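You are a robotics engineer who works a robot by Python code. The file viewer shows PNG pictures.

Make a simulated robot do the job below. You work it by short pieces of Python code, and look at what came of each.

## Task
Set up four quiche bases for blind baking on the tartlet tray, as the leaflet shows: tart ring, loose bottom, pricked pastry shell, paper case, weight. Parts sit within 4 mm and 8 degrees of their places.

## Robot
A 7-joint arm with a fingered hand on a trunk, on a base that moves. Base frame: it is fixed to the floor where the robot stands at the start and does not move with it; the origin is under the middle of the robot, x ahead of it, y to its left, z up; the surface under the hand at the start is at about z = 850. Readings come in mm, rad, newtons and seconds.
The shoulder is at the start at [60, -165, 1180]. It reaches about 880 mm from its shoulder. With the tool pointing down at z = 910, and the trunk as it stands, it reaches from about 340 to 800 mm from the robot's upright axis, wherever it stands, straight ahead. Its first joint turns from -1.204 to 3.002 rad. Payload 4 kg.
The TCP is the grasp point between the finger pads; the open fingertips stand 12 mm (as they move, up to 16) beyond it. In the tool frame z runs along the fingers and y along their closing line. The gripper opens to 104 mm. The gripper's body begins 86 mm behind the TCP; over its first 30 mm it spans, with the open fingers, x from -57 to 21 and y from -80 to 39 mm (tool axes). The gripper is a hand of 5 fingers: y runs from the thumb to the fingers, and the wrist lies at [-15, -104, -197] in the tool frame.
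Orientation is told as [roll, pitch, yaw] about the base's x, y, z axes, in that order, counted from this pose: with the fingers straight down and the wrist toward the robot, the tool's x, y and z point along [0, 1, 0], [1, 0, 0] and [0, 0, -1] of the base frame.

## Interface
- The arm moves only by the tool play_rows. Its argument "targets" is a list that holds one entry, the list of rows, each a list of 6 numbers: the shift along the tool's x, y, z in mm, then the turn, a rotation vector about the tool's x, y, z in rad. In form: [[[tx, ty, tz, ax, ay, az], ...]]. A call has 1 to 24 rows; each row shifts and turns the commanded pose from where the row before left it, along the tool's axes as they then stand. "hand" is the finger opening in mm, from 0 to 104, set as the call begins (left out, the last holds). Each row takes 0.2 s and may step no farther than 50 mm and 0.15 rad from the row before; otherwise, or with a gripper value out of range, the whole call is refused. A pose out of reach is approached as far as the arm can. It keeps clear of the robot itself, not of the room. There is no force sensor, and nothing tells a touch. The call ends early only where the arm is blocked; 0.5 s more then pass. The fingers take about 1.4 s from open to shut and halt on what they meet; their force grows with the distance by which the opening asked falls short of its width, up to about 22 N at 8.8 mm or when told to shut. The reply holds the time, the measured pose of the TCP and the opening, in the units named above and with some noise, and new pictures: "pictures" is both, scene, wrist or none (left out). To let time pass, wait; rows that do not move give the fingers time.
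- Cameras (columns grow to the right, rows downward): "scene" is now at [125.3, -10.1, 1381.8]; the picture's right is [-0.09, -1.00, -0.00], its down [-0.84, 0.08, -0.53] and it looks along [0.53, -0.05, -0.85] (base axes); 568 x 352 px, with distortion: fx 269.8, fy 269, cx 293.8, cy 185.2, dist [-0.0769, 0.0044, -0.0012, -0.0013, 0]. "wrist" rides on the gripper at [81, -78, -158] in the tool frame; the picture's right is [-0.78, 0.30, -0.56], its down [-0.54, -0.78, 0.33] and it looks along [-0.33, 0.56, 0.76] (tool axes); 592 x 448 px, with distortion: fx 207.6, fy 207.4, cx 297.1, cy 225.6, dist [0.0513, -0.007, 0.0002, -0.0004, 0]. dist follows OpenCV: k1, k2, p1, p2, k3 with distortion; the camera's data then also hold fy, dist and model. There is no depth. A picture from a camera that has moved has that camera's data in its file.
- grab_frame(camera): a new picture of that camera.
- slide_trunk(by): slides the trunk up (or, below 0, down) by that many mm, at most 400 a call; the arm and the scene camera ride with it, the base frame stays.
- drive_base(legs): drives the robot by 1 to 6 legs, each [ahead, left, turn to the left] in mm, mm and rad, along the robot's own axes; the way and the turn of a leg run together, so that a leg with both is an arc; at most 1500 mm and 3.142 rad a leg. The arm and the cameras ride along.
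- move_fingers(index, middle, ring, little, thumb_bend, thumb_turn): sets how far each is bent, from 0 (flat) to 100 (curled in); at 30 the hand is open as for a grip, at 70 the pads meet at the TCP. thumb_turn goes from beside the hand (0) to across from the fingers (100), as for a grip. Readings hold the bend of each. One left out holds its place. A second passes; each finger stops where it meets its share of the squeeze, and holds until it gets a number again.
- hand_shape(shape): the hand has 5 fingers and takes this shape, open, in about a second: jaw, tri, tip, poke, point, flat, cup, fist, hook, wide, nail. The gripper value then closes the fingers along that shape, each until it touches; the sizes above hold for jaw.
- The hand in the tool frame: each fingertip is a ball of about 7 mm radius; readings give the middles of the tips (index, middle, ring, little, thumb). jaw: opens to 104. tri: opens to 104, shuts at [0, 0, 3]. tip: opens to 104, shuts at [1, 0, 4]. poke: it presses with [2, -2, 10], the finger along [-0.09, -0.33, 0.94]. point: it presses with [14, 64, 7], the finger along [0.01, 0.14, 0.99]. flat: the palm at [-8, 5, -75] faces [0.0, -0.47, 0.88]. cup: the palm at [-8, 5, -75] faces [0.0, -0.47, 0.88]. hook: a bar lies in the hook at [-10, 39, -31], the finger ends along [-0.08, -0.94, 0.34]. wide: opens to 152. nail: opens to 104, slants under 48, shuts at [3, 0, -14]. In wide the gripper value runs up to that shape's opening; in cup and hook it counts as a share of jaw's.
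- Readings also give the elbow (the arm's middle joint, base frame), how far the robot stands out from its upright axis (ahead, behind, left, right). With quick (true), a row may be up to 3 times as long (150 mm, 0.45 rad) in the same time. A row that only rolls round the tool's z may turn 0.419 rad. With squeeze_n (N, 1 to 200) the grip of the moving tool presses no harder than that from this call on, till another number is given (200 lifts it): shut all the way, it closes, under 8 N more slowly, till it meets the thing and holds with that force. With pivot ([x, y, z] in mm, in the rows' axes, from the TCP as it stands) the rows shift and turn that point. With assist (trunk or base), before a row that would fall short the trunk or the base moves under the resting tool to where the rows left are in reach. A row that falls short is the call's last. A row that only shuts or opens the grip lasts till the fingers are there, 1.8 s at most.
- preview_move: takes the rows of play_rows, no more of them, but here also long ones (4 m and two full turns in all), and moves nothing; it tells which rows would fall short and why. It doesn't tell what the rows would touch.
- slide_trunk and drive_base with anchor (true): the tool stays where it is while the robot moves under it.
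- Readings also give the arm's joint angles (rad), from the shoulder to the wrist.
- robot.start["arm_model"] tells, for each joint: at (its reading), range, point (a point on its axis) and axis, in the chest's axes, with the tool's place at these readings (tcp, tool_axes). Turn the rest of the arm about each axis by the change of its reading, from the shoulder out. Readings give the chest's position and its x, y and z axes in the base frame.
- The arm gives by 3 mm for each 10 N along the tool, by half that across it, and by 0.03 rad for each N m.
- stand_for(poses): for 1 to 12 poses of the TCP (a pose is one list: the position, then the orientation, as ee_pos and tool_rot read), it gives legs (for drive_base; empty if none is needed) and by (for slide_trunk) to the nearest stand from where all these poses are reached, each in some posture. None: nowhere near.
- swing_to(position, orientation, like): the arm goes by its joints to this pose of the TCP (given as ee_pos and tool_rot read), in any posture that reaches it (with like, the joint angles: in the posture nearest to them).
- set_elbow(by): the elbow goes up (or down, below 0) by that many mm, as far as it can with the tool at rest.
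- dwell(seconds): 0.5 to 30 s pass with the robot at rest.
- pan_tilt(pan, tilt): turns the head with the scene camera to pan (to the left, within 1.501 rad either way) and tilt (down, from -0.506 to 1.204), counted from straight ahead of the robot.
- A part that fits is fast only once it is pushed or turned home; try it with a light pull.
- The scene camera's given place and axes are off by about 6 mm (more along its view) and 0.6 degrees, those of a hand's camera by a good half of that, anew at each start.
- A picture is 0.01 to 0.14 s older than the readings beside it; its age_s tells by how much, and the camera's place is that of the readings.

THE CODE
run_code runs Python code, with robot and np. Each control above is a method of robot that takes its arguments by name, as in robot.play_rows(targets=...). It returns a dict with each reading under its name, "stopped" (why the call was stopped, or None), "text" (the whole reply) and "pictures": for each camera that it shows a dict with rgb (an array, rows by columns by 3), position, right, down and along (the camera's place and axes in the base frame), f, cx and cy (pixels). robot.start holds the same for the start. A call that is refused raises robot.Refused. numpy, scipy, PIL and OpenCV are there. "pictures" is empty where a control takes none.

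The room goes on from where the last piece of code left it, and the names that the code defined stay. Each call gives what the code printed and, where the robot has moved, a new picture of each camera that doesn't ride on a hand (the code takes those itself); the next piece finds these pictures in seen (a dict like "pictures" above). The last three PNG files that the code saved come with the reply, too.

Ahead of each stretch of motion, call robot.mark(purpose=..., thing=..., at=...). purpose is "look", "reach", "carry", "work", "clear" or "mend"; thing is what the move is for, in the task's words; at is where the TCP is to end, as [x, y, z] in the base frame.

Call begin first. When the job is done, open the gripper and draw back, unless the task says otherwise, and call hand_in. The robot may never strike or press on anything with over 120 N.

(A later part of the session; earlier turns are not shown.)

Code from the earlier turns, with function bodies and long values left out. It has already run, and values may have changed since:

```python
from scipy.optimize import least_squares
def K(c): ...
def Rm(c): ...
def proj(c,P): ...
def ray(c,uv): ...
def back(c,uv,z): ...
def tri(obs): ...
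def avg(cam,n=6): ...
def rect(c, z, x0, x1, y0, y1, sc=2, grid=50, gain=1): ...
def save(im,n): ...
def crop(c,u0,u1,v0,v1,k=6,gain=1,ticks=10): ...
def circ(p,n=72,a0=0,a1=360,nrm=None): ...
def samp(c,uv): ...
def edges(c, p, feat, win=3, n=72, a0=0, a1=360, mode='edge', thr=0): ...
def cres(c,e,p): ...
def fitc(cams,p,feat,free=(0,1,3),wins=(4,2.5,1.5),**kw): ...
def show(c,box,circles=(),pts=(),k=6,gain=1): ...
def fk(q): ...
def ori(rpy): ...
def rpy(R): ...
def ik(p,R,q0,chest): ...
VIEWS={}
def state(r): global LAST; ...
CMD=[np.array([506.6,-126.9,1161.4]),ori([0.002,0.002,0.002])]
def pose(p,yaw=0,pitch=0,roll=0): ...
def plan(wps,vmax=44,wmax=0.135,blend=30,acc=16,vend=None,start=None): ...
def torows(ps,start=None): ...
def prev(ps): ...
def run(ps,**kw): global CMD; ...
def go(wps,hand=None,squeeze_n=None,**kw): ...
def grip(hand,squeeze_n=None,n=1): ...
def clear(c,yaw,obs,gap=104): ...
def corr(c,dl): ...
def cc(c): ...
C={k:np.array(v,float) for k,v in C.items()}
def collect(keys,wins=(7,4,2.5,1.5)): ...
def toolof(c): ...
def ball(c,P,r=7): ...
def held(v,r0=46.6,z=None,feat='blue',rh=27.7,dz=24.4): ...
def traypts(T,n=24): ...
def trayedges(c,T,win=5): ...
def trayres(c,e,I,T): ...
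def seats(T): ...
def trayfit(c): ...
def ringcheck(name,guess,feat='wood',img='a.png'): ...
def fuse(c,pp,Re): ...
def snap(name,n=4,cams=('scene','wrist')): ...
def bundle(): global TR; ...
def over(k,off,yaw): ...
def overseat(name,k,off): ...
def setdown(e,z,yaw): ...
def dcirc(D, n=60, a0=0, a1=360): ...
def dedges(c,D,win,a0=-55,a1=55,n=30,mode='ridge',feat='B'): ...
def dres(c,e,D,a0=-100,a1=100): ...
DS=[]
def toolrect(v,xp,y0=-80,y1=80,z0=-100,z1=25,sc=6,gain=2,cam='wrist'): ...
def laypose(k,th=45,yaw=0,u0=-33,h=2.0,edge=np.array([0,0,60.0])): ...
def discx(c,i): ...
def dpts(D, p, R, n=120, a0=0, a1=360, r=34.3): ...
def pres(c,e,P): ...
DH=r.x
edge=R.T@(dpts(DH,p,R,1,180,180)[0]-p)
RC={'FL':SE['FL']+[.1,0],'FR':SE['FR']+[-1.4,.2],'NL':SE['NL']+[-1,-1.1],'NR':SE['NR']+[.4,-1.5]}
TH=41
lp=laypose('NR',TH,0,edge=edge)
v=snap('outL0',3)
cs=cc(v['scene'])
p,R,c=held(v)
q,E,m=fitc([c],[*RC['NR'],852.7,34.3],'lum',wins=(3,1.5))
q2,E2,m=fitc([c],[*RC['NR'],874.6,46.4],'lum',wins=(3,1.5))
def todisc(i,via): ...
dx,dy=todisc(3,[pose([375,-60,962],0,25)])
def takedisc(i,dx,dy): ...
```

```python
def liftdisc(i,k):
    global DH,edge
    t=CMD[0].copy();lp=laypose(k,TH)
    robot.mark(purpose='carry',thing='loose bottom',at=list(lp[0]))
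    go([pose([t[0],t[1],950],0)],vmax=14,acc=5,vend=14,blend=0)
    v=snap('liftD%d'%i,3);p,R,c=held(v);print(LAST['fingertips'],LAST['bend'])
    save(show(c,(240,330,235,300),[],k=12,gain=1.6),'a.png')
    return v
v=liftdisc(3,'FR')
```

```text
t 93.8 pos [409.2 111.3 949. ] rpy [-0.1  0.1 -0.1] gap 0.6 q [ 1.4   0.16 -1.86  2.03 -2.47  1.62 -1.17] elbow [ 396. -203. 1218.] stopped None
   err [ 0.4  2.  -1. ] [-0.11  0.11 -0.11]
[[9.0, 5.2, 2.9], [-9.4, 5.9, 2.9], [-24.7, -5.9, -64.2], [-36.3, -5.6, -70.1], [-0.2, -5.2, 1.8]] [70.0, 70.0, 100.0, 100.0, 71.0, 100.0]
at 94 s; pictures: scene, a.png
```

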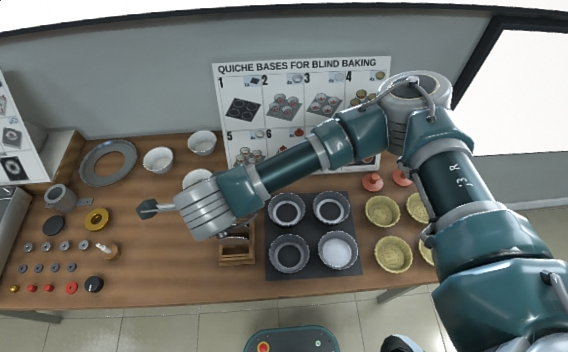

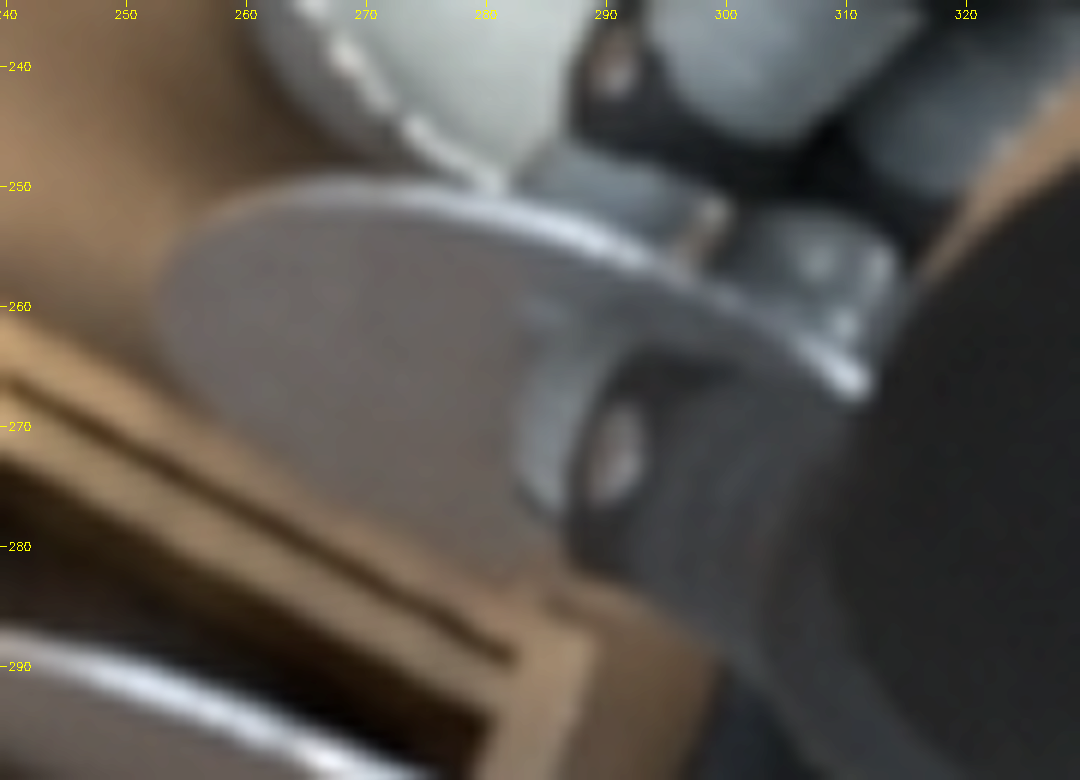

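```python
def fitheld(v,e,D0=None):
    p,R,c=held(v)
    r=least_squares(lambda D:np.r_[pres(c,e,dpts(D,p,R,300)),(D[0]+0.5)/1.5,(D[2]-27)/2],np.array([0,0,27,.08,0.]),loss='soft_l1');D=r.x
    edge=R.T@(dpts(D,p,R,1,180,180)[0]-p);print(D[:3].round(1),np.degrees(D[3:]).round(1),'edge',edge.round(1),abs(r.fun).max().round(1));return D,edge
DH,edge=fitheld(v,np.array([(270,250.4),(280,251.9),(290,255),(300,259),(311,266.5),(252.6,259.5),(254.5,253.8),(260,251),(254.9,266),(260,271.5),(268,277.5),(278,283)]))
def carrydisc(k,name):
    global lp
    lp=laypose(k,TH,0,edge=edge);t=CMD[0]
    via=[pose([t[0]+(lp[0][0]-t[0])*.15,45,958],0,8)]
    via+=[(lp[0]+[0,12,50],lp[1])] if k[1]=='R' else [(lp[0]+[0,3,42],lp[1])]
    ps=plan(via+[(lp[0]+[0,0,12],lp[1])],blend=26,vend=8,acc=14)
    t=robot.preview_move(targets=[torows(ps+[lp])])['text'];print(t[:200]);assert t.startswith('every row')
    run(ps)
    v=snap(name,3);p,R,c=held(v)
    q,E,m=fitc([c],[*RC[k],874.6,46.4],'lum',wins=(3,2,1.5),free=(0,1));print('rim',q.round(1),RC[k].round(1),m.round(2),trayfit(c))
    lo=dpts(DH,p,R,1,180,180)[0];print('low edge',lo.round(1),(lo[:2]-q[:2]).round(1))
    save(show(c,(180,400,170,350),[dpts(DH,p,R),q,[*q[:2],850.2,27.6]],k=5,gain=1.5),'a.png')
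    return lo[:2]-q[:2]-[-32.5,0],lo[2]
e,zl=carrydisc('FR','preL1')
```

```text
[-2.  -0.6 26.1] [4.  1.6] edge [-1.9 -3.  60.3] 1.0
every row is in reach
fingertips at the last pose, as now bent (base frame): [[437.0, -117.0, 890.0], [437.0, -135.0, 890.0], [472.0, -151.0, 949.0], [476.0, -163.0, 953.0], [429.0, -126.0, 898.0]]
t 96.3 pos [ 435.9 -125.   907.5] rpy [-0.1 40.9 -0.1] gap 0.7 q [ 1.4   0.77 -1.8   1.76 -1.71  1.29 -2.12] elbow [ 316. -386. 1228.] stopped None
   err [ 0.3  1.1 -0.1] [-0.04 -0.15 -0.08]
rim [ 424.9 -130.   874.6   46.4] [ 426.8 -128.1] 0.32 (array([-1.28734368, -1.81179048]), [18, 24, 8, 10])
low edge [ 394.9 -127.1  863.8] [-30.   3.]
at 96 s; pictures: scene, a.png
```

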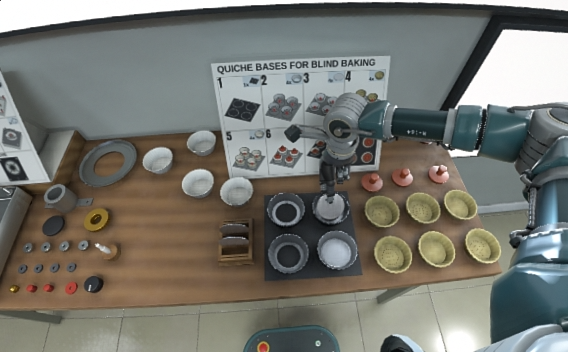

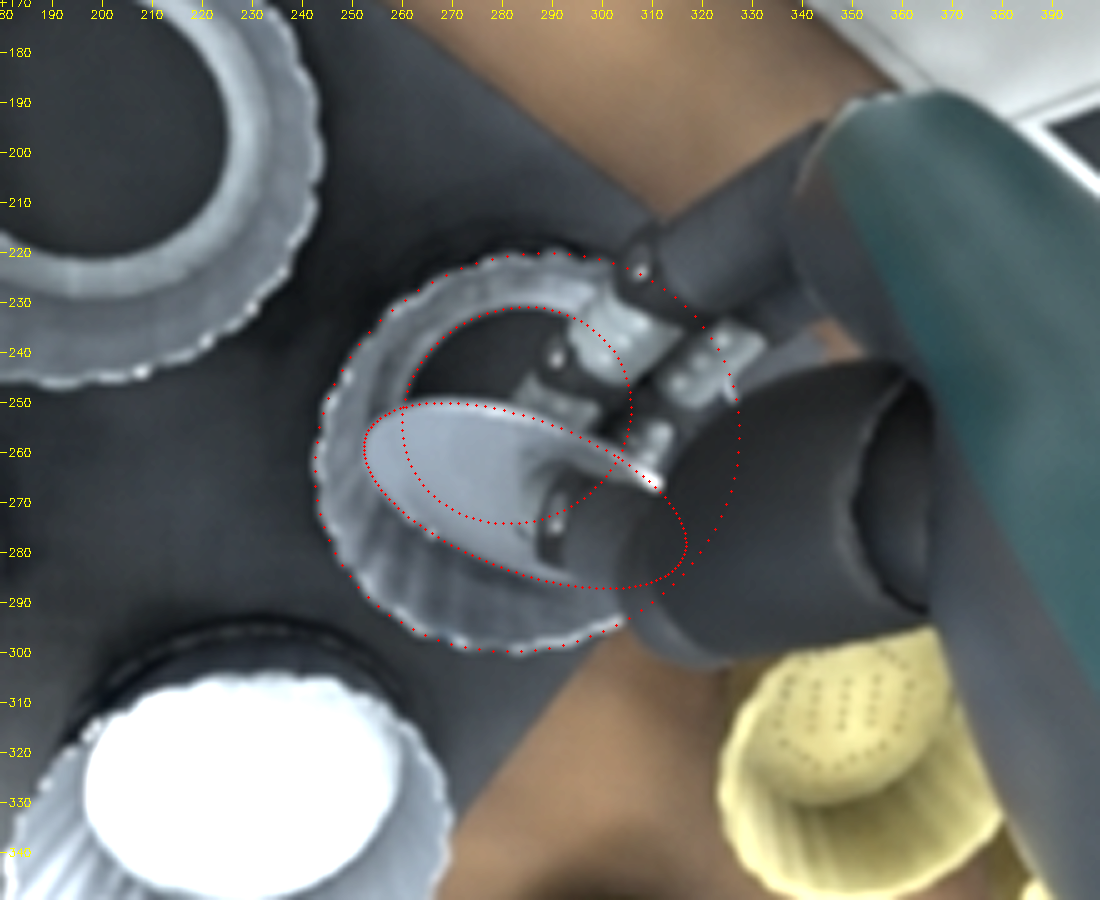

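```python
def laydown(e,zl):
    tp=(CMD[0]+[-e[0]*.85,-e[1]*.85,851.7-zl],CMD[1])
    go([(tp[0]+[0,0,6],tp[1]),tp],vmax=6,acc=5,vend=3,blend=0)
    robot.mark(purpose='clear',thing='loose bottom',at=list(tp[0]+[20,0,36]))
    grip(14)
    go([(tp[0]+[16,0,14],tp[1]),(tp[0]+[22,0,36],tp[1])],vmax=13,acc=5,vend=13,blend=6)
    return tp
def checkdisc(k,name):
    v=snap(name,3);p,R,c=held(v)
    q,E,m=fitc([c],[*RC[k],852.7,34.7],'lum',wins=(3,1.5),free=(0,1));q2,E2,m=fitc([c],[*RC[k],874.6,46.4],'lum',wins=(3,1.5),free=(0,1));print('disc',q.round(1),'rim',q2.round(1),RC[k].round(1))
    save(show(c,(180,380,180,350),[q,q2],k=4,gain=1.2),'b.png')
laydown(e,zl);checkdisc('FR','outL1')
dx,dy=todisc(2,[pose([425,-50,962],0,25)]);print(dx,dy)
```

```text
t 97.2 pos [ 432.4 -127.5  894.8] rpy [-0.3 40.9 -0.3] gap 0.7 q [ 1.38  0.77 -1.81  1.76 -1.74  1.27 -2.11] elbow [ 312. -388. 1224.] stopped None
   err [-1.   1.1 -0.7] [-0.22 -0.15 -0.1 ]
t 98.7 pos [ 432.7 -126.1  896.1] rpy [-0.1 40.6 -0.3] gap 15.4 q [ 1.38  0.77 -1.81  1.76 -1.74  1.27 -2.11] elbow [ 312. -388. 1224.] stopped None
   err [-0.7  2.5  0.6] [-0.09 -0.43 -0.21]
   tips [[8.9, 13.8, 4.2], [-9.4, 14.3, 4.1], [-24.2, -5.9, -57.5], [-37.4, -7.0, -63.9], [-0.1, -14.3, 1.9]] bend [65.0, 65.0, 96.0, 97.0, 64.0, 100.0]
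t 100.3 pos [ 454.4 -127.5  930.5] rpy [-0.1 40.7 -0.3] gap 15.5 q [ 1.43  0.76 -1.77  1.72 -1.67  1.34 -2.16] elbow [ 318. -385. 1236.] stopped None
   err [-1.   1.1 -1. ] [-0.09 -0.32 -0.21]
disc [ 426.3 -129.9  852.7   34.7] rim [ 426.6 -129.8  874.6   46.4] [ 426.8 -128.1]
every row is in reach
fingertips at the last pose, as now bent (base frame): [[391.0, 118.0, 932.0], [391.0, 100.0, 932.0], [370.0, 84.0, 991.0], [369.0, 73.0, 998.0], [362.0, 109.0, 934.0]]
t 102.6 pos [377.6 109.9 935.6] rpy [-0.1  0.1 -0.2] gap 9.2 q [ 1.37  0.13 -1.91  2.08 -2.51  1.67 -1.08] elbow [ 389. -193. 1208.] stopped None
   err [-0.5  1.4 -0.4] [-0.11  0.11 -0.23]
[np.float64(347.8), np.float64(378.0)] [377.9 110.2 935.4] [[8.7, 12.0, 4.7], [-8.8, 11.8, 3.9], [-24.8, -6.8, -56.8], [-35.8, -8.1, -62.3], [-0.3, -13.0, 3.1]]
0.07074599370662327 -0.1712541408911079
at 103 s; pictures: scene, b.png, a.png
```

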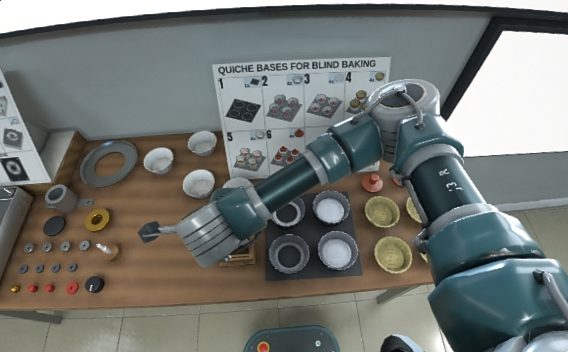

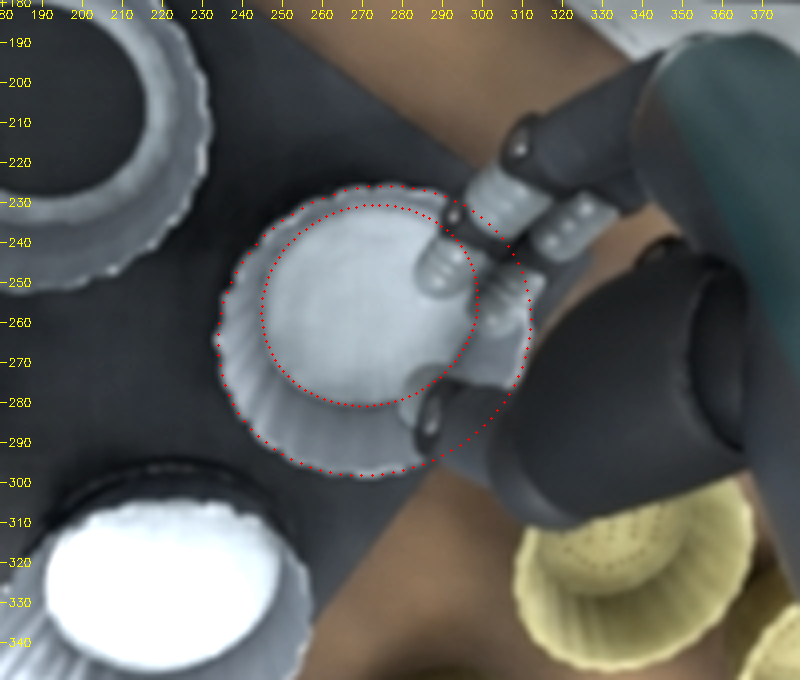

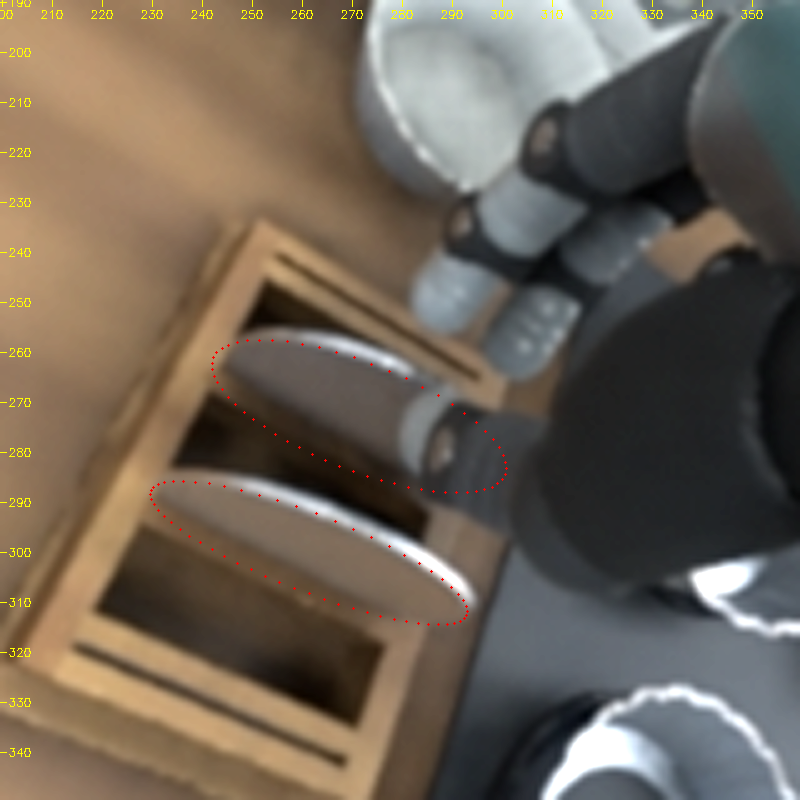

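```python
def takedisc(i,dx,dy,o=2.0):
    t=CMD[0]+[dx+o,dy*.6,0];t[2]=911.5
    go([pose([t[0],t[1],926],0),pose(t,0)],vmax=10,acc=5,vend=5,blend=0)
    v=snap('atD%d'%i,3);p,R,c=held(v);xs=[round(discx(c,j),1) for j in range(1,i+1)];print(xs,p.round(1))
    assert abs(xs[-1]-p[0])<3.5 and abs(p[2]-912)<2.5
    r=grip(0,squeeze_n=10)
    v=snap('gD%d'%i,3);p,R,c=held(v);print([round(discx(c,j),1) for j in range(1,i+1)],p.round(1))
    save(show(c,(220,360,200,340),[dcirc(D) for D in DS[1:i+1]],k=4,gain=1.5),'b.png')
DS[2][0]=378;DS[1][0]=347.8
takedisc(2,dx,dy)
v=liftdisc(2,'FL')
```

```text
t 103.7 pos [381.2 108.2 912.4] rpy [-0.1  0.1 -0.2] gap 9.2 q [ 1.34  0.13 -1.96  2.05 -2.56  1.63 -1.07] elbow [ 389. -189. 1193.] stopped None
   err [ 1.  -0.2  0.9] [-0.11  0.11 -0.23]
[np.float64(348.4), np.float64(378.8)] [379.9 108.7 912.3]
t 104.6 pos [381.2 108.2 912.3] rpy [-0.1  0.1 -0.2] gap 0.3 q [ 1.33  0.13 -1.96  2.05 -2.56  1.63 -1.07] elbow [ 389. -189. 1193.] stopped None
   err [ 1.  -0.2  0.8] [-0.11  0.11 -0.23]
   tips [[9.0, 4.5, 4.0], [-9.8, 6.0, 2.6], [-24.3, -7.1, -56.8], [-35.4, -8.4, -63.8], [-0.8, -7.7, 2.4]] bend [70.0, 71.0, 96.0, 97.0, 69.0, 100.0]
[np.float64(348.9), np.float64(380.6)] [379.8 108.6 912.3]
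t 106.0 pos [378.6 111.1 949.3] rpy [-0.1  0.1 -0.2] gap 1.0 q [ 1.4   0.13 -1.88  2.1  -2.47  1.68 -1.09] elbow [ 393. -192. 1216.] stopped None
   err [-1.6  2.7 -0.7] [-0.11  0.11 -0.23]
[[7.9, 4.1, 3.2], [-9.8, 6.0, 2.6], [-24.5, -5.8, -64.5], [-36.7, -6.0, -70.2], [-0.5, -6.2, 1.6]] [70.0, 71.0, 100.0, 100.0, 69.0, 100.0]
at 106 s; pictures: scene, b.png, a.png
```

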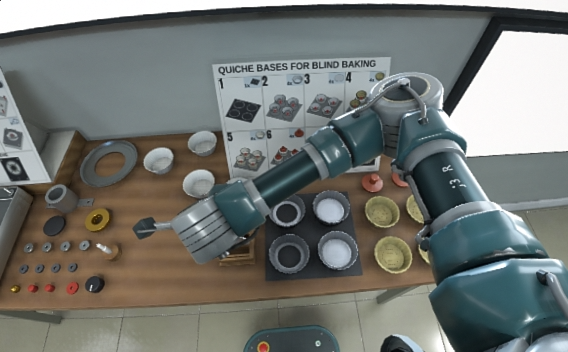

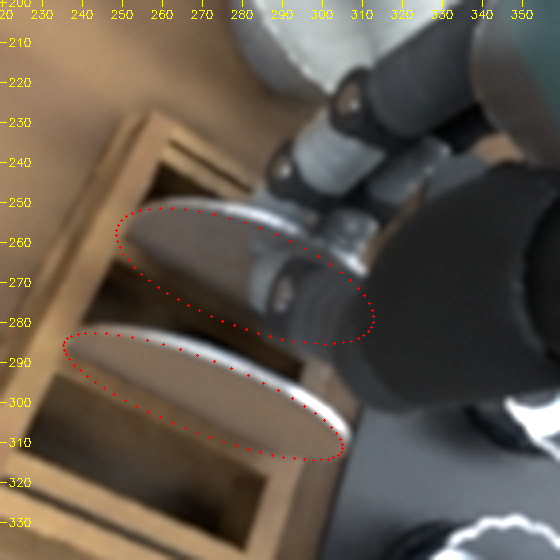

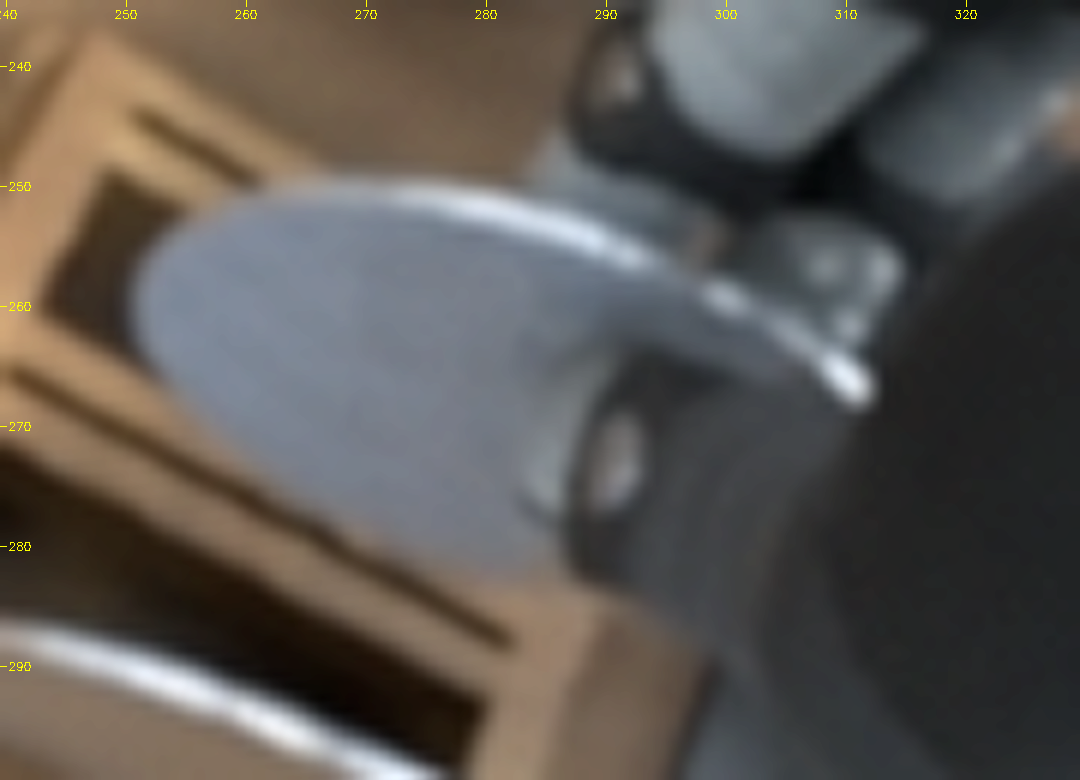

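```python
DH,edge=fitheld(v,np.array([(270,250.3),(280,251.7),(290,254.8),(300,259.2),(311,266.5),(250.5,259.5),(253,254),(260,250.9),(253,266),(260,273),(268,278.5),(278,282.8)]))
e,zl=carrydisc('FL','preL2')
```

```text
[-0.7 -0.7 26.6] [ 4.9 -0.1] edge [-0.7 -3.6 60.8] 0.6
every row is in reach
fingertips at the last pose, as now bent (base frame): [[441.0, -6.0, 889.0], [442.0, -23.0, 889.0], [477.0, -39.0, 949.0], [481.0, -51.0, 953.0], [434.0, -14.0, 898.0]]
t 108.7 pos [438.  -14.5 907.3] rpy [-0.3 40.7 -0.1] gap 1.0 q [ 1.37  0.49 -1.77  1.66 -1.72  1.32 -1.94] elbow [ 362. -310. 1215.] stopped None
   err [-2.4  0.2 -0.2] [-0.22 -0.26  0.13]
rim [426.7 -16.9 874.6  46.4] [430.8 -15.5] 0.29 (array([-3.50702588, -1.09424578]), [7, 24, 9, 5])
low edge [395.7 -14.3 864.3] [-31.    2.6]
at 109 s; pictures: scene, a.png
```

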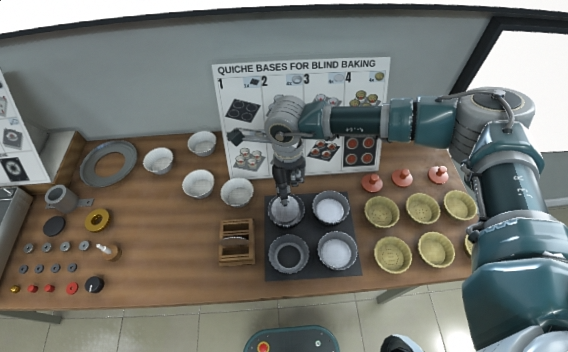

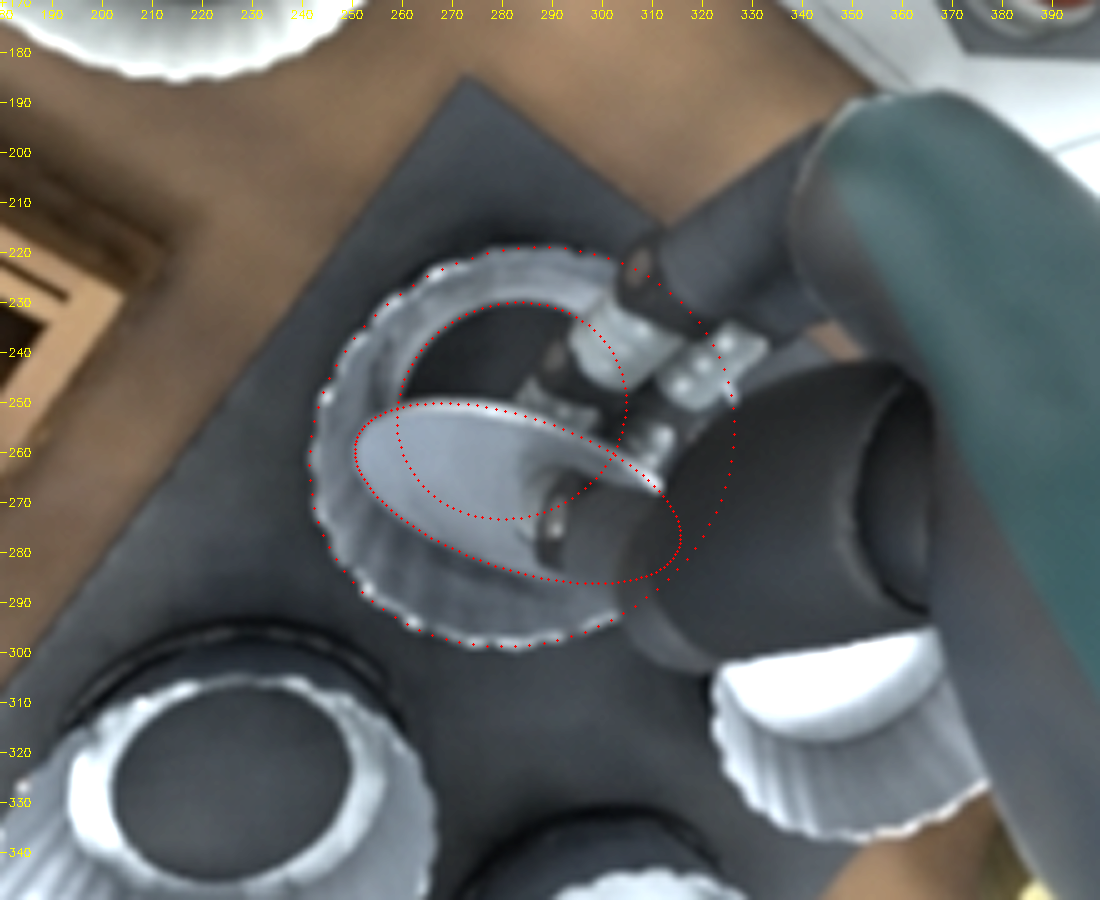

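```python
laydown(e,zl-0.7);checkdisc('FL','outL2')
DS[1][0]=348.7
dx,dy=todisc(1,[pose([420,25,962],0,25)]);print(dx,dy)
```

```text
t 109.6 pos [438.8 -16.3 896.6] rpy [-0.3 40.7 -0.1] gap 0.1 q [ 1.35  0.49 -1.78  1.66 -1.74  1.31 -1.94] elbow [ 362. -309. 1210.] stopped None
   err [-0.2  0.6  1. ] [-0.22 -0.26  0.13]
t 111.1 pos [439.  -16.3 896.9] rpy [-0.3 40.7 -0.1] gap 14.4 q [ 1.35  0.49 -1.78  1.66 -1.74  1.31 -1.94] elbow [ 360. -308. 1213.] stopped None
   err [-0.   0.6  1.3] [-0.22 -0.32  0.13]
   tips [[9.0, 14.1, 3.8], [-9.0, 14.2, 4.5], [-24.9, -8.2, -57.1], [-36.1, -8.4, -64.5], [0.2, -14.6, 2.3]] bend [64.0, 65.0, 96.0, 98.0, 64.0, 100.0]
t 112.7 pos [458.  -16.4 933.2] rpy [-0.2 40.7 -0.1] gap 14.5 q [ 1.41  0.49 -1.74  1.62 -1.67  1.37 -1.98] elbow [ 370. -306. 1231.] stopped None
   err [-3.   0.5  1.6] [-0.13 -0.32  0.06]
disc [429.8 -17.6 852.7  34.7] rim [429.6 -17.3 874.6  46.4] [430.8 -15.5]
every row is in reach
fingertips at the last pose, as now bent (base frame): [[364.0, 117.0, 932.0], [364.0, 99.0, 932.0], [343.0, 83.0, 992.0], [340.0, 72.0, 998.0], [335.0, 108.0, 933.0]]
t 114.8 pos [350.2 107.9 934.4] rpy [-0.1 -0.1 -0.2] gap 10.7 q [ 1.39  0.09 -1.96  2.14 -2.49  1.71 -0.97] elbow [ 394. -175. 1212.] stopped None
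   err [-0.2  0.6 -1.6] [-0.06 -0.11 -0.23]
[np.float64(348.5)] [349.8 108.3 934.5] [[8.2, 11.9, 3.4], [-8.8, 12.1, 4.1], [-25.5, -6.7, -56.0], [-35.6, -7.7, -62.0], [0.2, -12.3, 3.0]]
-1.2926222916017878 0.5324604154951658
at 115 s; pictures: scene, b.png, a.png
```

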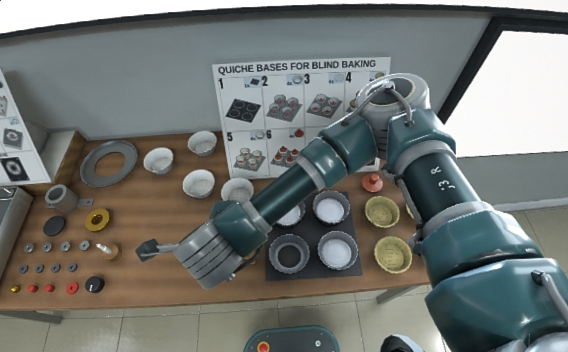

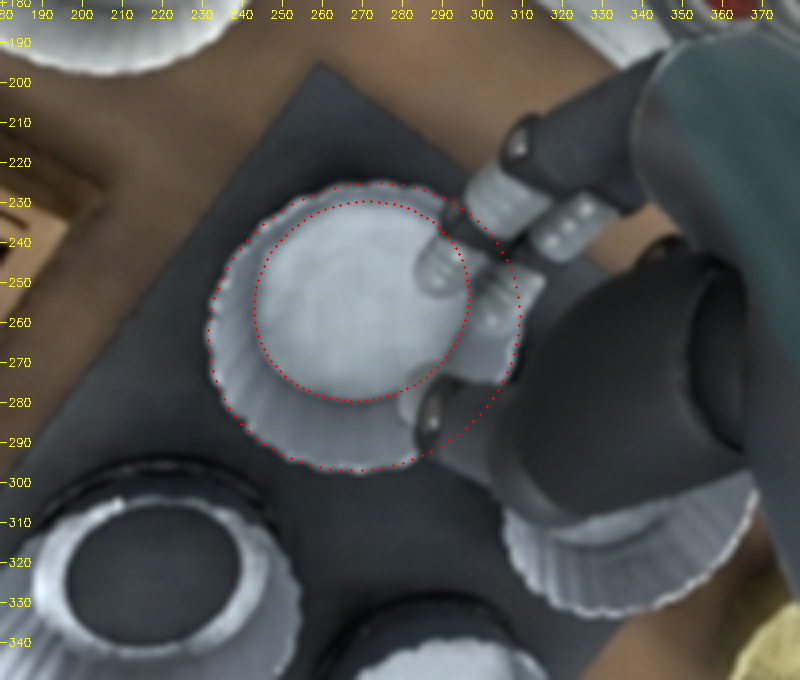

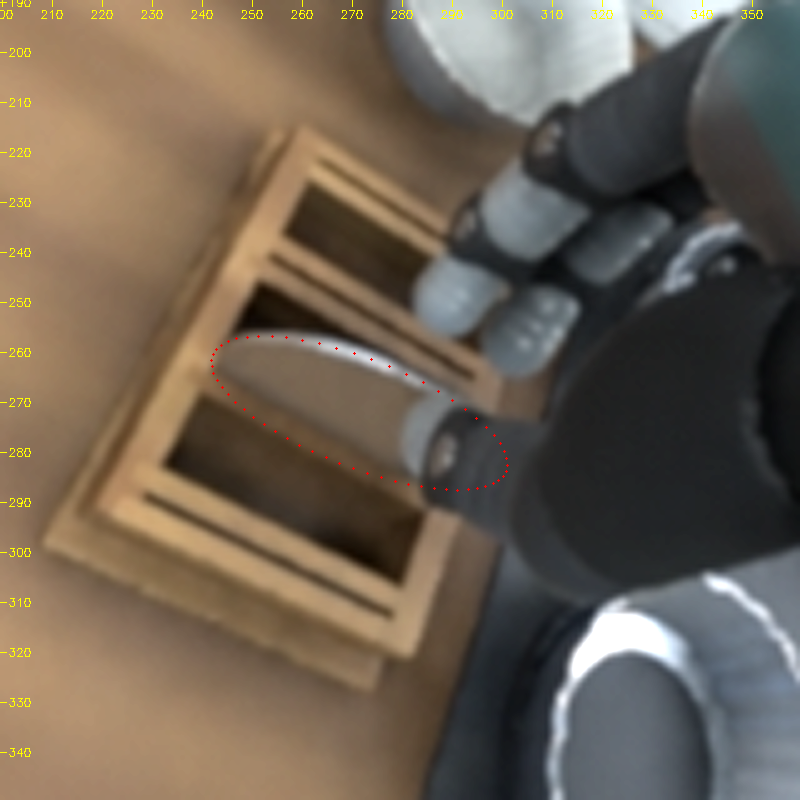

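```python
takedisc(1,dx,dy,o=0)
v=liftdisc(1,'NL')
```

```text
t 115.9 pos [349.4 109.2 910.9] rpy [-0.2  0.  -0.2] gap 10.7 q [ 1.36  0.07 -2.01  2.11 -2.54  1.68 -0.96] elbow [ 392. -172. 1202.] stopped None
   err [ 0.3  1.6 -0.6] [-0.17  0.   -0.23]
[np.float64(349.3)] [349.  110.  911.2]
t 117.4 pos [349.4 109.1 911. ] rpy [-0.1  0.  -0.2] gap 0.1 q [ 1.36  0.07 -2.01  2.11 -2.54  1.68 -0.96] elbow [ 392. -172. 1202.] stopped None
   err [ 0.3  1.5 -0.5] [-0.06  0.   -0.23]
   tips [[8.0, 3.8, 3.8], [-9.1, 5.6, 2.8], [-25.1, -6.6, -60.5], [-35.5, -7.6, -67.1], [0.6, -7.0, 1.9]] bend [70.0, 71.0, 99.0, 100.0, 69.0, 100.0]
[np.float64(348.7)] [348.9 109.9 911.3]
t 118.8 pos [348.4 108.1 949.4] rpy [-0.1  0.  -0.2] gap 0.1 q [ 1.42  0.09 -1.93  2.17 -2.45  1.72 -0.97] elbow [ 394. -177. 1225.] stopped None
   err [-0.7  0.5 -0.6] [-0.06  0.   -0.23]
[[8.0, 3.8, 3.8], [-9.1, 5.6, 2.8], [-25.0, -4.7, -64.5], [-36.8, -5.2, -70.8], [0.6, -7.0, 1.9]] [71.0, 71.0, 100.0, 100.0, 69.0, 100.0]
at 119 s; pictures: scene, b.png, a.png
```

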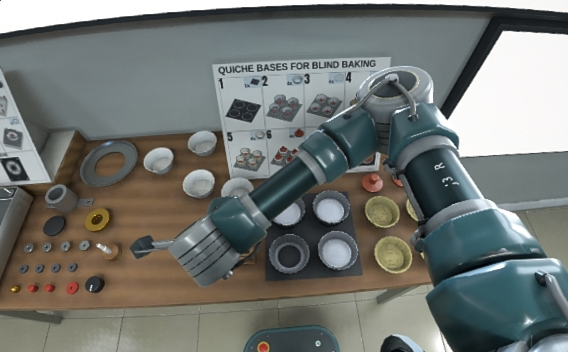

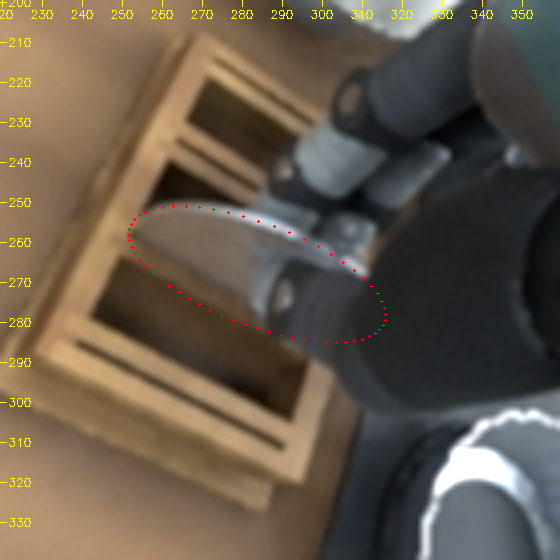

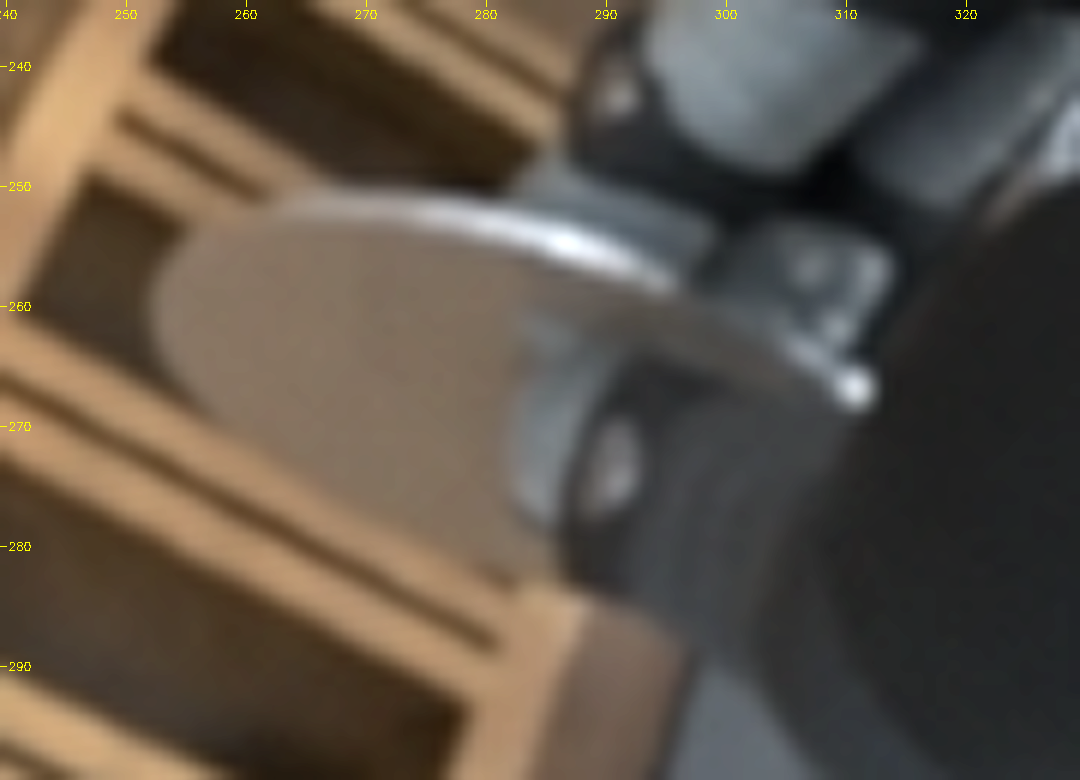

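```python
DH,edge=fitheld(v,np.array([(270,251.3),(280,252.7),(290,255.6),(300,259.8),(311,266.8),(252,260.5),(254.5,255),(260,252),(254.2,266),(260,272),(268,278),(278,282.8)]))
RC0={k:x.copy() for k,x in RC.items()}
_lay=laypose
def laypose(*a,**k):
    p,R=_lay(*a,**k);return p+[-1.2,-2,0],R
e,zl=carrydisc('NL','preL3')
```

```text
[-2.2 -0.9 26.2] [4.  0.2] edge [-2.1 -3.3 60.4] 1.1
every row is in reach
fingertips at the last pose, as now bent (base frame): [[324.0, -5.0, 889.0], [326.0, -22.0, 890.0], [362.0, -38.0, 948.0], [366.0, -50.0, 952.0], [317.0, -13.0, 898.0]]
t 121.1 pos [322.5 -12.5 908.2] rpy [-0.2 40.9 -0.2] gap 0.1 q [ 1.38  0.57 -1.87  2.06 -1.85  1.31 -1.6 ] elbow [ 350. -333. 1217.] stopped None
   err [-2.3  1.5  0.8] [-0.17 -0.09 -0.08]
rim [313.7 -13.6 874.6  46.4] [316.9 -14.1] 0.36 (array([-2.48641488,  0.80949769]), [16, 24, 22, 1])
low edge [280.7 -13.7 864.7] [-33.   -0.1]
at 121 s; pictures: scene, a.png
```

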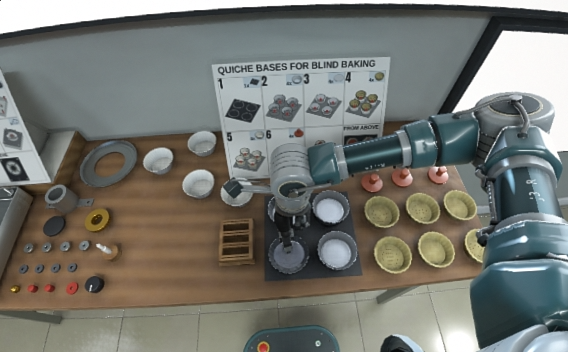

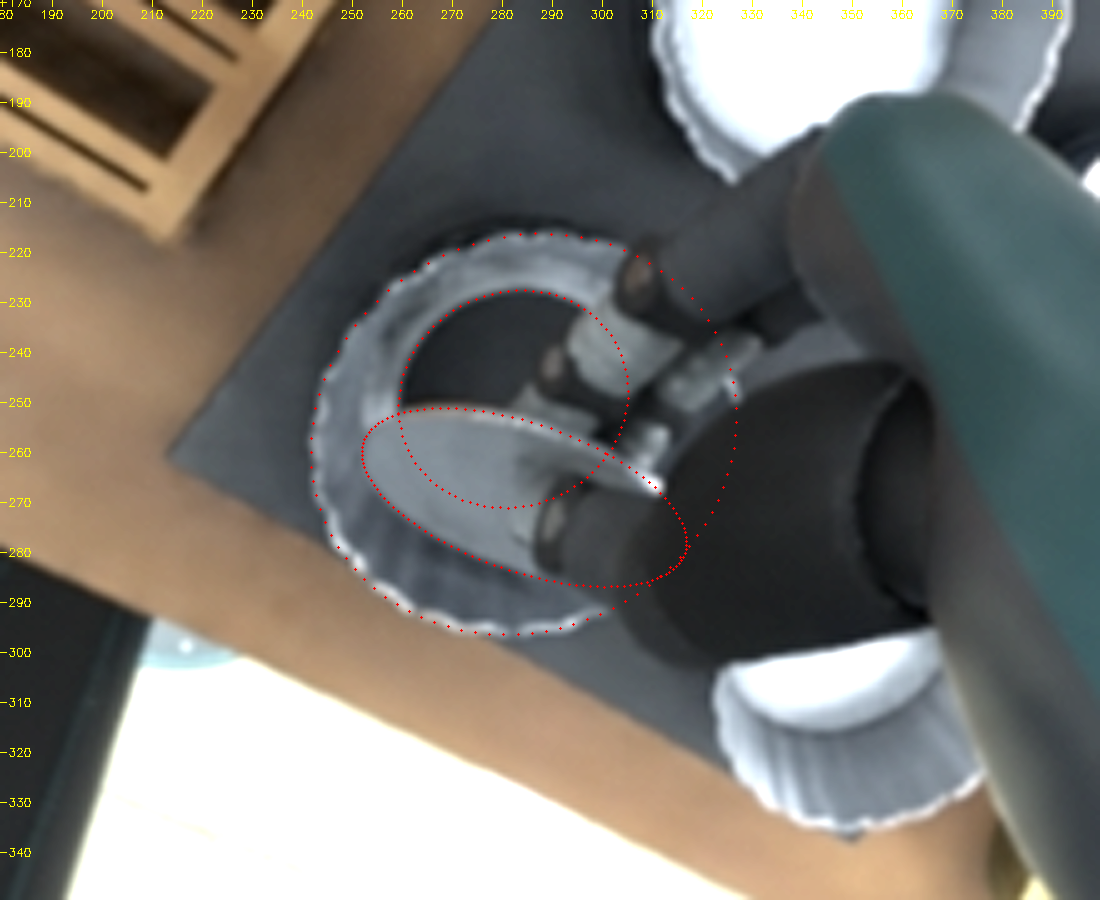

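```python
laydown(e*0,zl-0.7);checkdisc('NL','outL3')
cs=cc(VIEWS['outL3']['scene']);save(crop(cs,255,510,165,295,5,gain=1.2),'a.png')
q,E,m=fitc([cc(VIEWS['up']['scene'])],[295,-370,872.5,44.5],'green');C['pNM']=q;print(q.round(1))
WT=[(502,-252),(506,-345),(505,-452),(648,-455)]
SH=['pFL','pFM','pFR','pNL','pNM','pNR']
for n in ['pFL','pFM','pNL','pNR']:
    obs=[(*C[k][:2],45) for k in SH if k!=n]+[(*w,31) for w in WT]+[(*RC[k],47) for k in RC]
    print(n,[(y,round(clear(C[n],y,obs,102))) for y in range(-70,75,10)])
for n,k in [('pFL','FL'),('pNL','NL'),('pFM','FR'),('pNR','NR')]:
  for y1,y2 in [(-40,-40),(40,40),(-40,0),(40,20)]:
    x,y=C[n][:2];seq=[pose([370,-120,925],y1/2),pose([x,y,915],y1),pose([x,y,869],y1),pose([x,y,915],y1),pose([*RC[k],915],y2),pose([*RC[k],887],y2)]
    print(n,k,y1,y2,robot.preview_move(targets=[torows(seq)])['text'].split('\n')[0][:150])
```

```text
t 122.0 pos [324.5 -14.6 895.1] rpy [-0.1 40.8 -0.1] gap 0.1 q [ 1.35  0.56 -1.88  2.04 -1.87  1.29 -1.6 ] elbow [ 348. -331. 1213.] stopped None
   err [-0.3 -0.6 -0. ] [-0.09 -0.21 -0.04]
t 123.5 pos [324.7 -14.7 895.4] rpy [-0.2 40.7 -0.2] gap 15.1 q [ 1.35  0.56 -1.88  2.04 -1.88  1.29 -1.6 ] elbow [ 348. -330. 1213.] stopped None
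   err [-0.1 -0.7  0.3] [-0.13 -0.26 -0.06]
   tips [[8.7, 15.0, 4.0], [-8.5, 13.9, 3.4], [-25.2, -6.6, -56.8], [-35.6, -8.6, -63.8], [-0.2, -13.4, 3.0]] bend [65.0, 65.0, 96.0, 98.0, 64.0, 100.0]
t 124.9 pos [348.3 -12.8 930.5] rpy [-0.1 40.8 -0.2] gap 14.7 q [ 1.42  0.57 -1.83  2.02 -1.78  1.33 -1.66] elbow [ 351. -335. 1232.] stopped None
   err [ 1.5  1.2 -0.6] [-0.09 -0.21 -0.1 ]
disc [318.4 -14.7 852.7  34.7] rim [317.8 -15.2 874.6  46.4] [316.9 -14.1]
[ 295.5 -364.4  872.5   44.5]
pFL [(-70, 1), (-60, 6), (-50, 14), (-40, 19), (-30, 10), (-20, 3), (-10, -1), (0, 0), (10, -1), (20, 1), (30, 6), (40, 14), (50, 22), (60, 13), (70, 6)]
pFM [(-70, -4), (-60, 1), (-50, 10), (-40, 19), (-30, 12), (-20, 5), (-10, 0), (0, -1), (10, 1), (20, 5), (30, 7), (40, 12), (50, 14), (60, 6), (70, 1)]
pNL [(-70, -1), (-60, 4), (-50, 12), (-40, 16), (-30, 8), (-20, 3), (-10, 0), (0, 2), (10, 0), (20, 3), (30, 9), (40, 16), (50, 22), (60, 13), (70, 5)]
pNR [(-70, 17), (-60, 25), (-50, 34), (-40, 25), (-30, 16), (-20, 9), (-10, 5), (0, 4), (10, 4), (20, 4), (30, 8), (40, 14), (50, 22), (60, 14), (70, 10)]
pFL FL -40 -40 every row is in reach
pFL FL 40 40 every row is in reach
pFL FL -40 0 every row is in reach
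pFL FL 40 20 every row is in reach
pNL NL -40 -40 would fall short: row 2, 3, 4, 5 (row 2: joint 4 at its end (1 is at the shoulder); short by 94.0 mm and 0.209 rad; another posture of the arm reaches
pNL NL 40 40 would fall short: row 6 (row 6: joint 5 at its end (1 is at the shoulder); short by 6.0 mm and 0.0 rad; another posture of the arm reaches the last po
pNL NL -40 0 would fall short: row 2, 3, 4, 5 (row 2: joint 4 at its end (1 is at the shoulder); short by 94.0 mm and 0.209 rad; another posture of the arm reaches
pNL NL 40 20 would fall short: row 5, 6 (row 5: joint 4, 5 at its end (1 is at the shoulder); short by 159.0 mm and 0.227 rad; another posture of the arm reaches t
pFM FR -40 -40 every row is in reach
pFM FR 40 40 would fall short: row 2, 5, 6 (row 2: joint 7 at its end (1 is at the shoulder); short by 82.0 mm and 0.122 rad; another posture of the arm reaches th
pFM FR -40 0 every row is in reach
pFM FR 40 20 would fall short: row 2, 5, 6 (row 2: joint 7 at its end (1 is at the shoulder); short by 82.0 mm and 0.122 rad; another posture of the arm reaches th
pNR NR -40 -40 would fall short: row 2, 5, 6 (row 2: joint 3, 4, 5 at its end (1 is at the shoulder); short by 236.0 mm and 0.209 rad; another posture of the arm rea
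pNR NR 40 40 every row is in reach
pNR NR -40 0 would fall short: row 2, 5, 6 (row 2: joint 3, 4, 5 at its end (1 is at the shoulder); short by 236.0 mm and 0.209 rad; another posture of the arm rea
pNR NR 40 20 would fall short: row 5, 6 (row 5: joint 4, 5 at its end (1 is at the shoulder); short by 80.0 mm and 0.07 rad; another posture of the arm reaches the
at 125 s; pictures: scene, b.png, a.png
```

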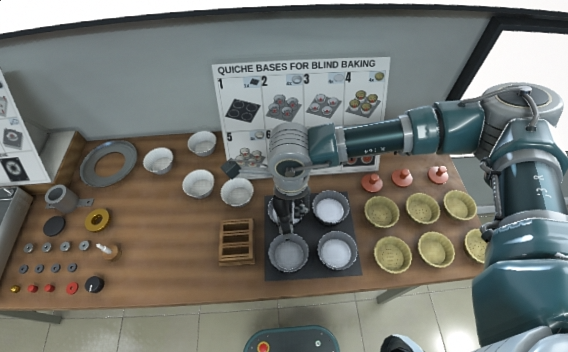

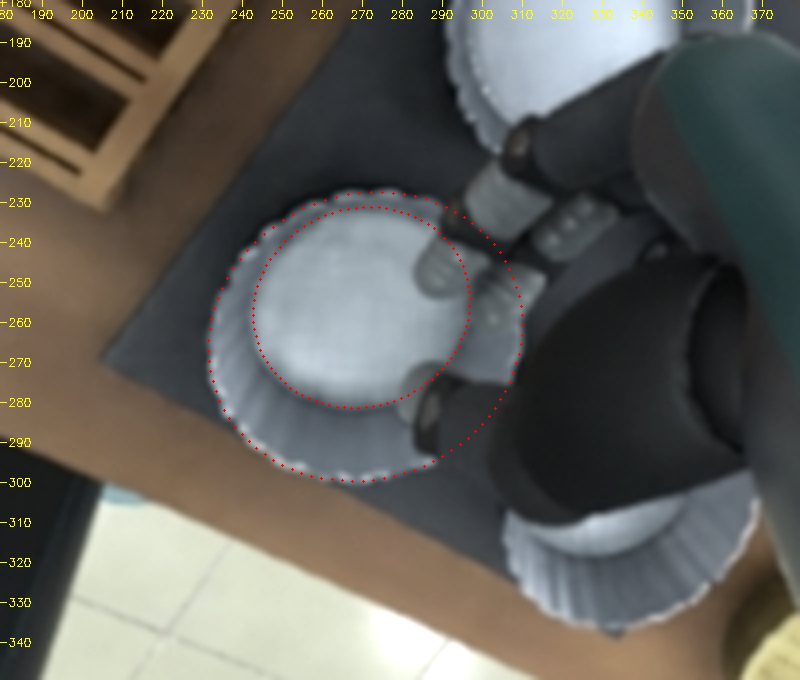

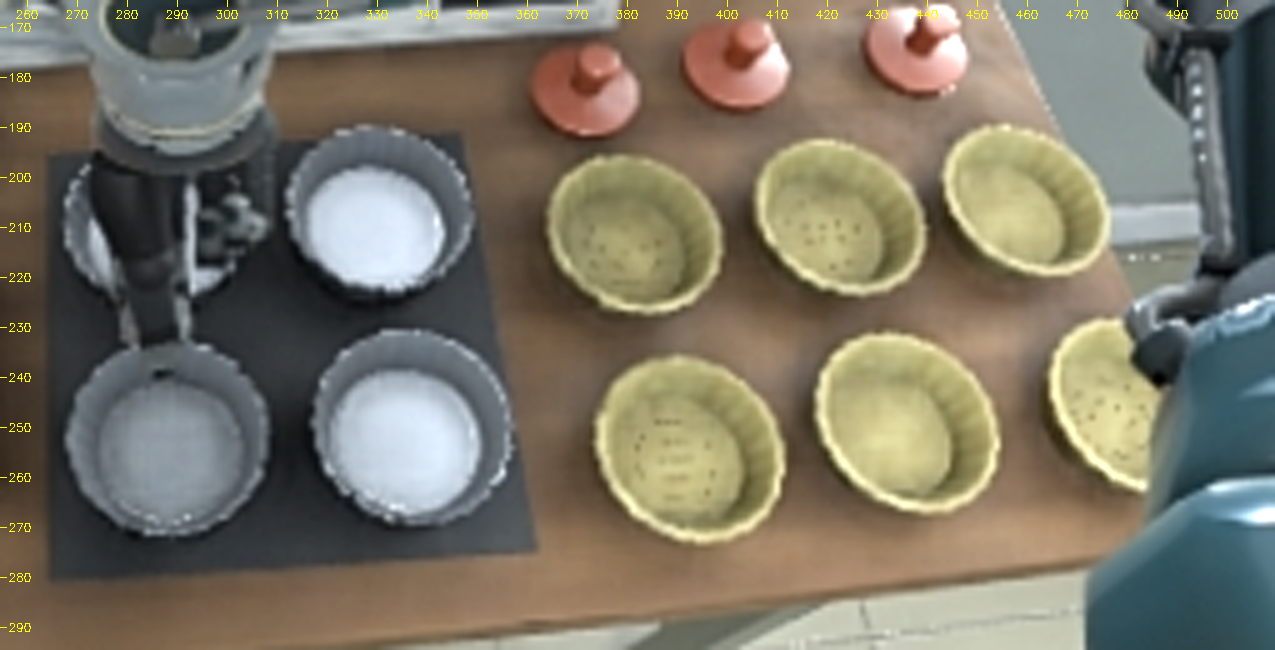

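```python
def cyc(n,k,y1,y2,zl=915):
    x,y=C[n][:2];return [pose([x,y,zl],y1),pose([x,y,869],y1),pose([x,y,zl],y1),pose([*RC[k],zl],y2),pose([*RC[k],887],y2),pose([*RC[k],zl],y2)]
def pv(seq,n=260): print(robot.preview_move(targets=[torows(seq)])['text'].split('\n')[0][:n])
for opt in [[('pFL','NL',-40,-40),('pFM','FL',-40,-40),('pNL','FR',45,40),('pNR','NR',45,45)],
            [('pFL','FL',-40,-40),('pFM','FR',-40,-40),('pNL','NL',48,48),('pNR','NR',45,45)],
            [('pFL','FL',-40,-40),('pFM','FR',-40,-40),('pNR','NL',48,48),('pNL','NR',48,48)],
            [('pFL','NL',-40,-40),('pFM','FL',-40,-40),('pNR','FR',42,40),('pNL','NR',45,45)],
            [('pNL','NL',48,48),('pNR','NR',45,45),('pFL','FL',-40,-40),('pFM','FR',-40,-40)],
            [('pFL','FL',40,40),('pNL','NR',45,45),('pNR','FR',42,40),('pFM','NL',-40,-40)]]:
    print(opt);pv(sum([cyc(*o) for o in opt],[]))
```

```text
[('pFL', 'NL', -40, -40), ('pFM', 'FL', -40, -40), ('pNL', 'FR', 45, 40), ('pNR', 'NR', 45, 45)]
would fall short: row 13, 14, 15, 16, 19, 20, 21, 22 (row 13: joint 3, 5 at its end (1 is at the shoulder); short by 149.0 mm and 0.785 rad; another posture of the arm reaches the last pose; with assist the robot looks for a place from which the rows are in re
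[('pFL', 'FL', -40, -40), ('pFM', 'FR', -40, -40), ('pNL', 'NL', 48, 48), ('pNR', 'NR', 45, 45)]
would fall short: row 13 (row 13: joint 5 at its end (1 is at the shoulder); short by 116.0 mm and 0.96 rad; another posture of the arm reaches the last pose; with assist the robot looks for a place from which the rows are in reach)
[('pFL', 'FL', -40, -40), ('pFM', 'FR', -40, -40), ('pNR', 'NL', 48, 48), ('pNL', 'NR', 48, 48)]
would fall short: row 13 (row 13: joint 7 at its end (1 is at the shoulder); short by 111.0 mm and 0.454 rad; another posture of the arm reaches the last pose; with assist the robot looks for a place from which the rows are in reach)
[('pFL', 'NL', -40, -40), ('pFM', 'FL', -40, -40), ('pNR', 'FR', 42, 40), ('pNL', 'NR', 45, 45)]
would fall short: row 13, 16, 17, 18, 19 (row 13: joint 5 at its end (1 is at the shoulder); short by 301.0 mm and 0.873 rad; another posture of the arm reaches the last pose; with assist the robot looks for a place from which the rows are in reach)
[('pNL', 'NL', 48, 48), ('pNR', 'NR', 45, 45), ('pFL', 'FL', -40, -40), ('pFM', 'FR', -40, -40)]
every row is in reach
[('pFL', 'FL', 40, 40), ('pNL', 'NR', 45, 45), ('pNR', 'FR', 42, 40), ('pFM', 'NL', -40, -40)]
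would fall short: row 16, 17, 18, 19, 22, 23, 24 (row 16: joint 1, 5 at its end (1 is at the shoulder); short by 23.0 mm and 0.0 rad; another posture of the arm reaches the last pose; with assist the robot looks for a place from which the rows are in reach)
at 125 s; pictures: scene
```

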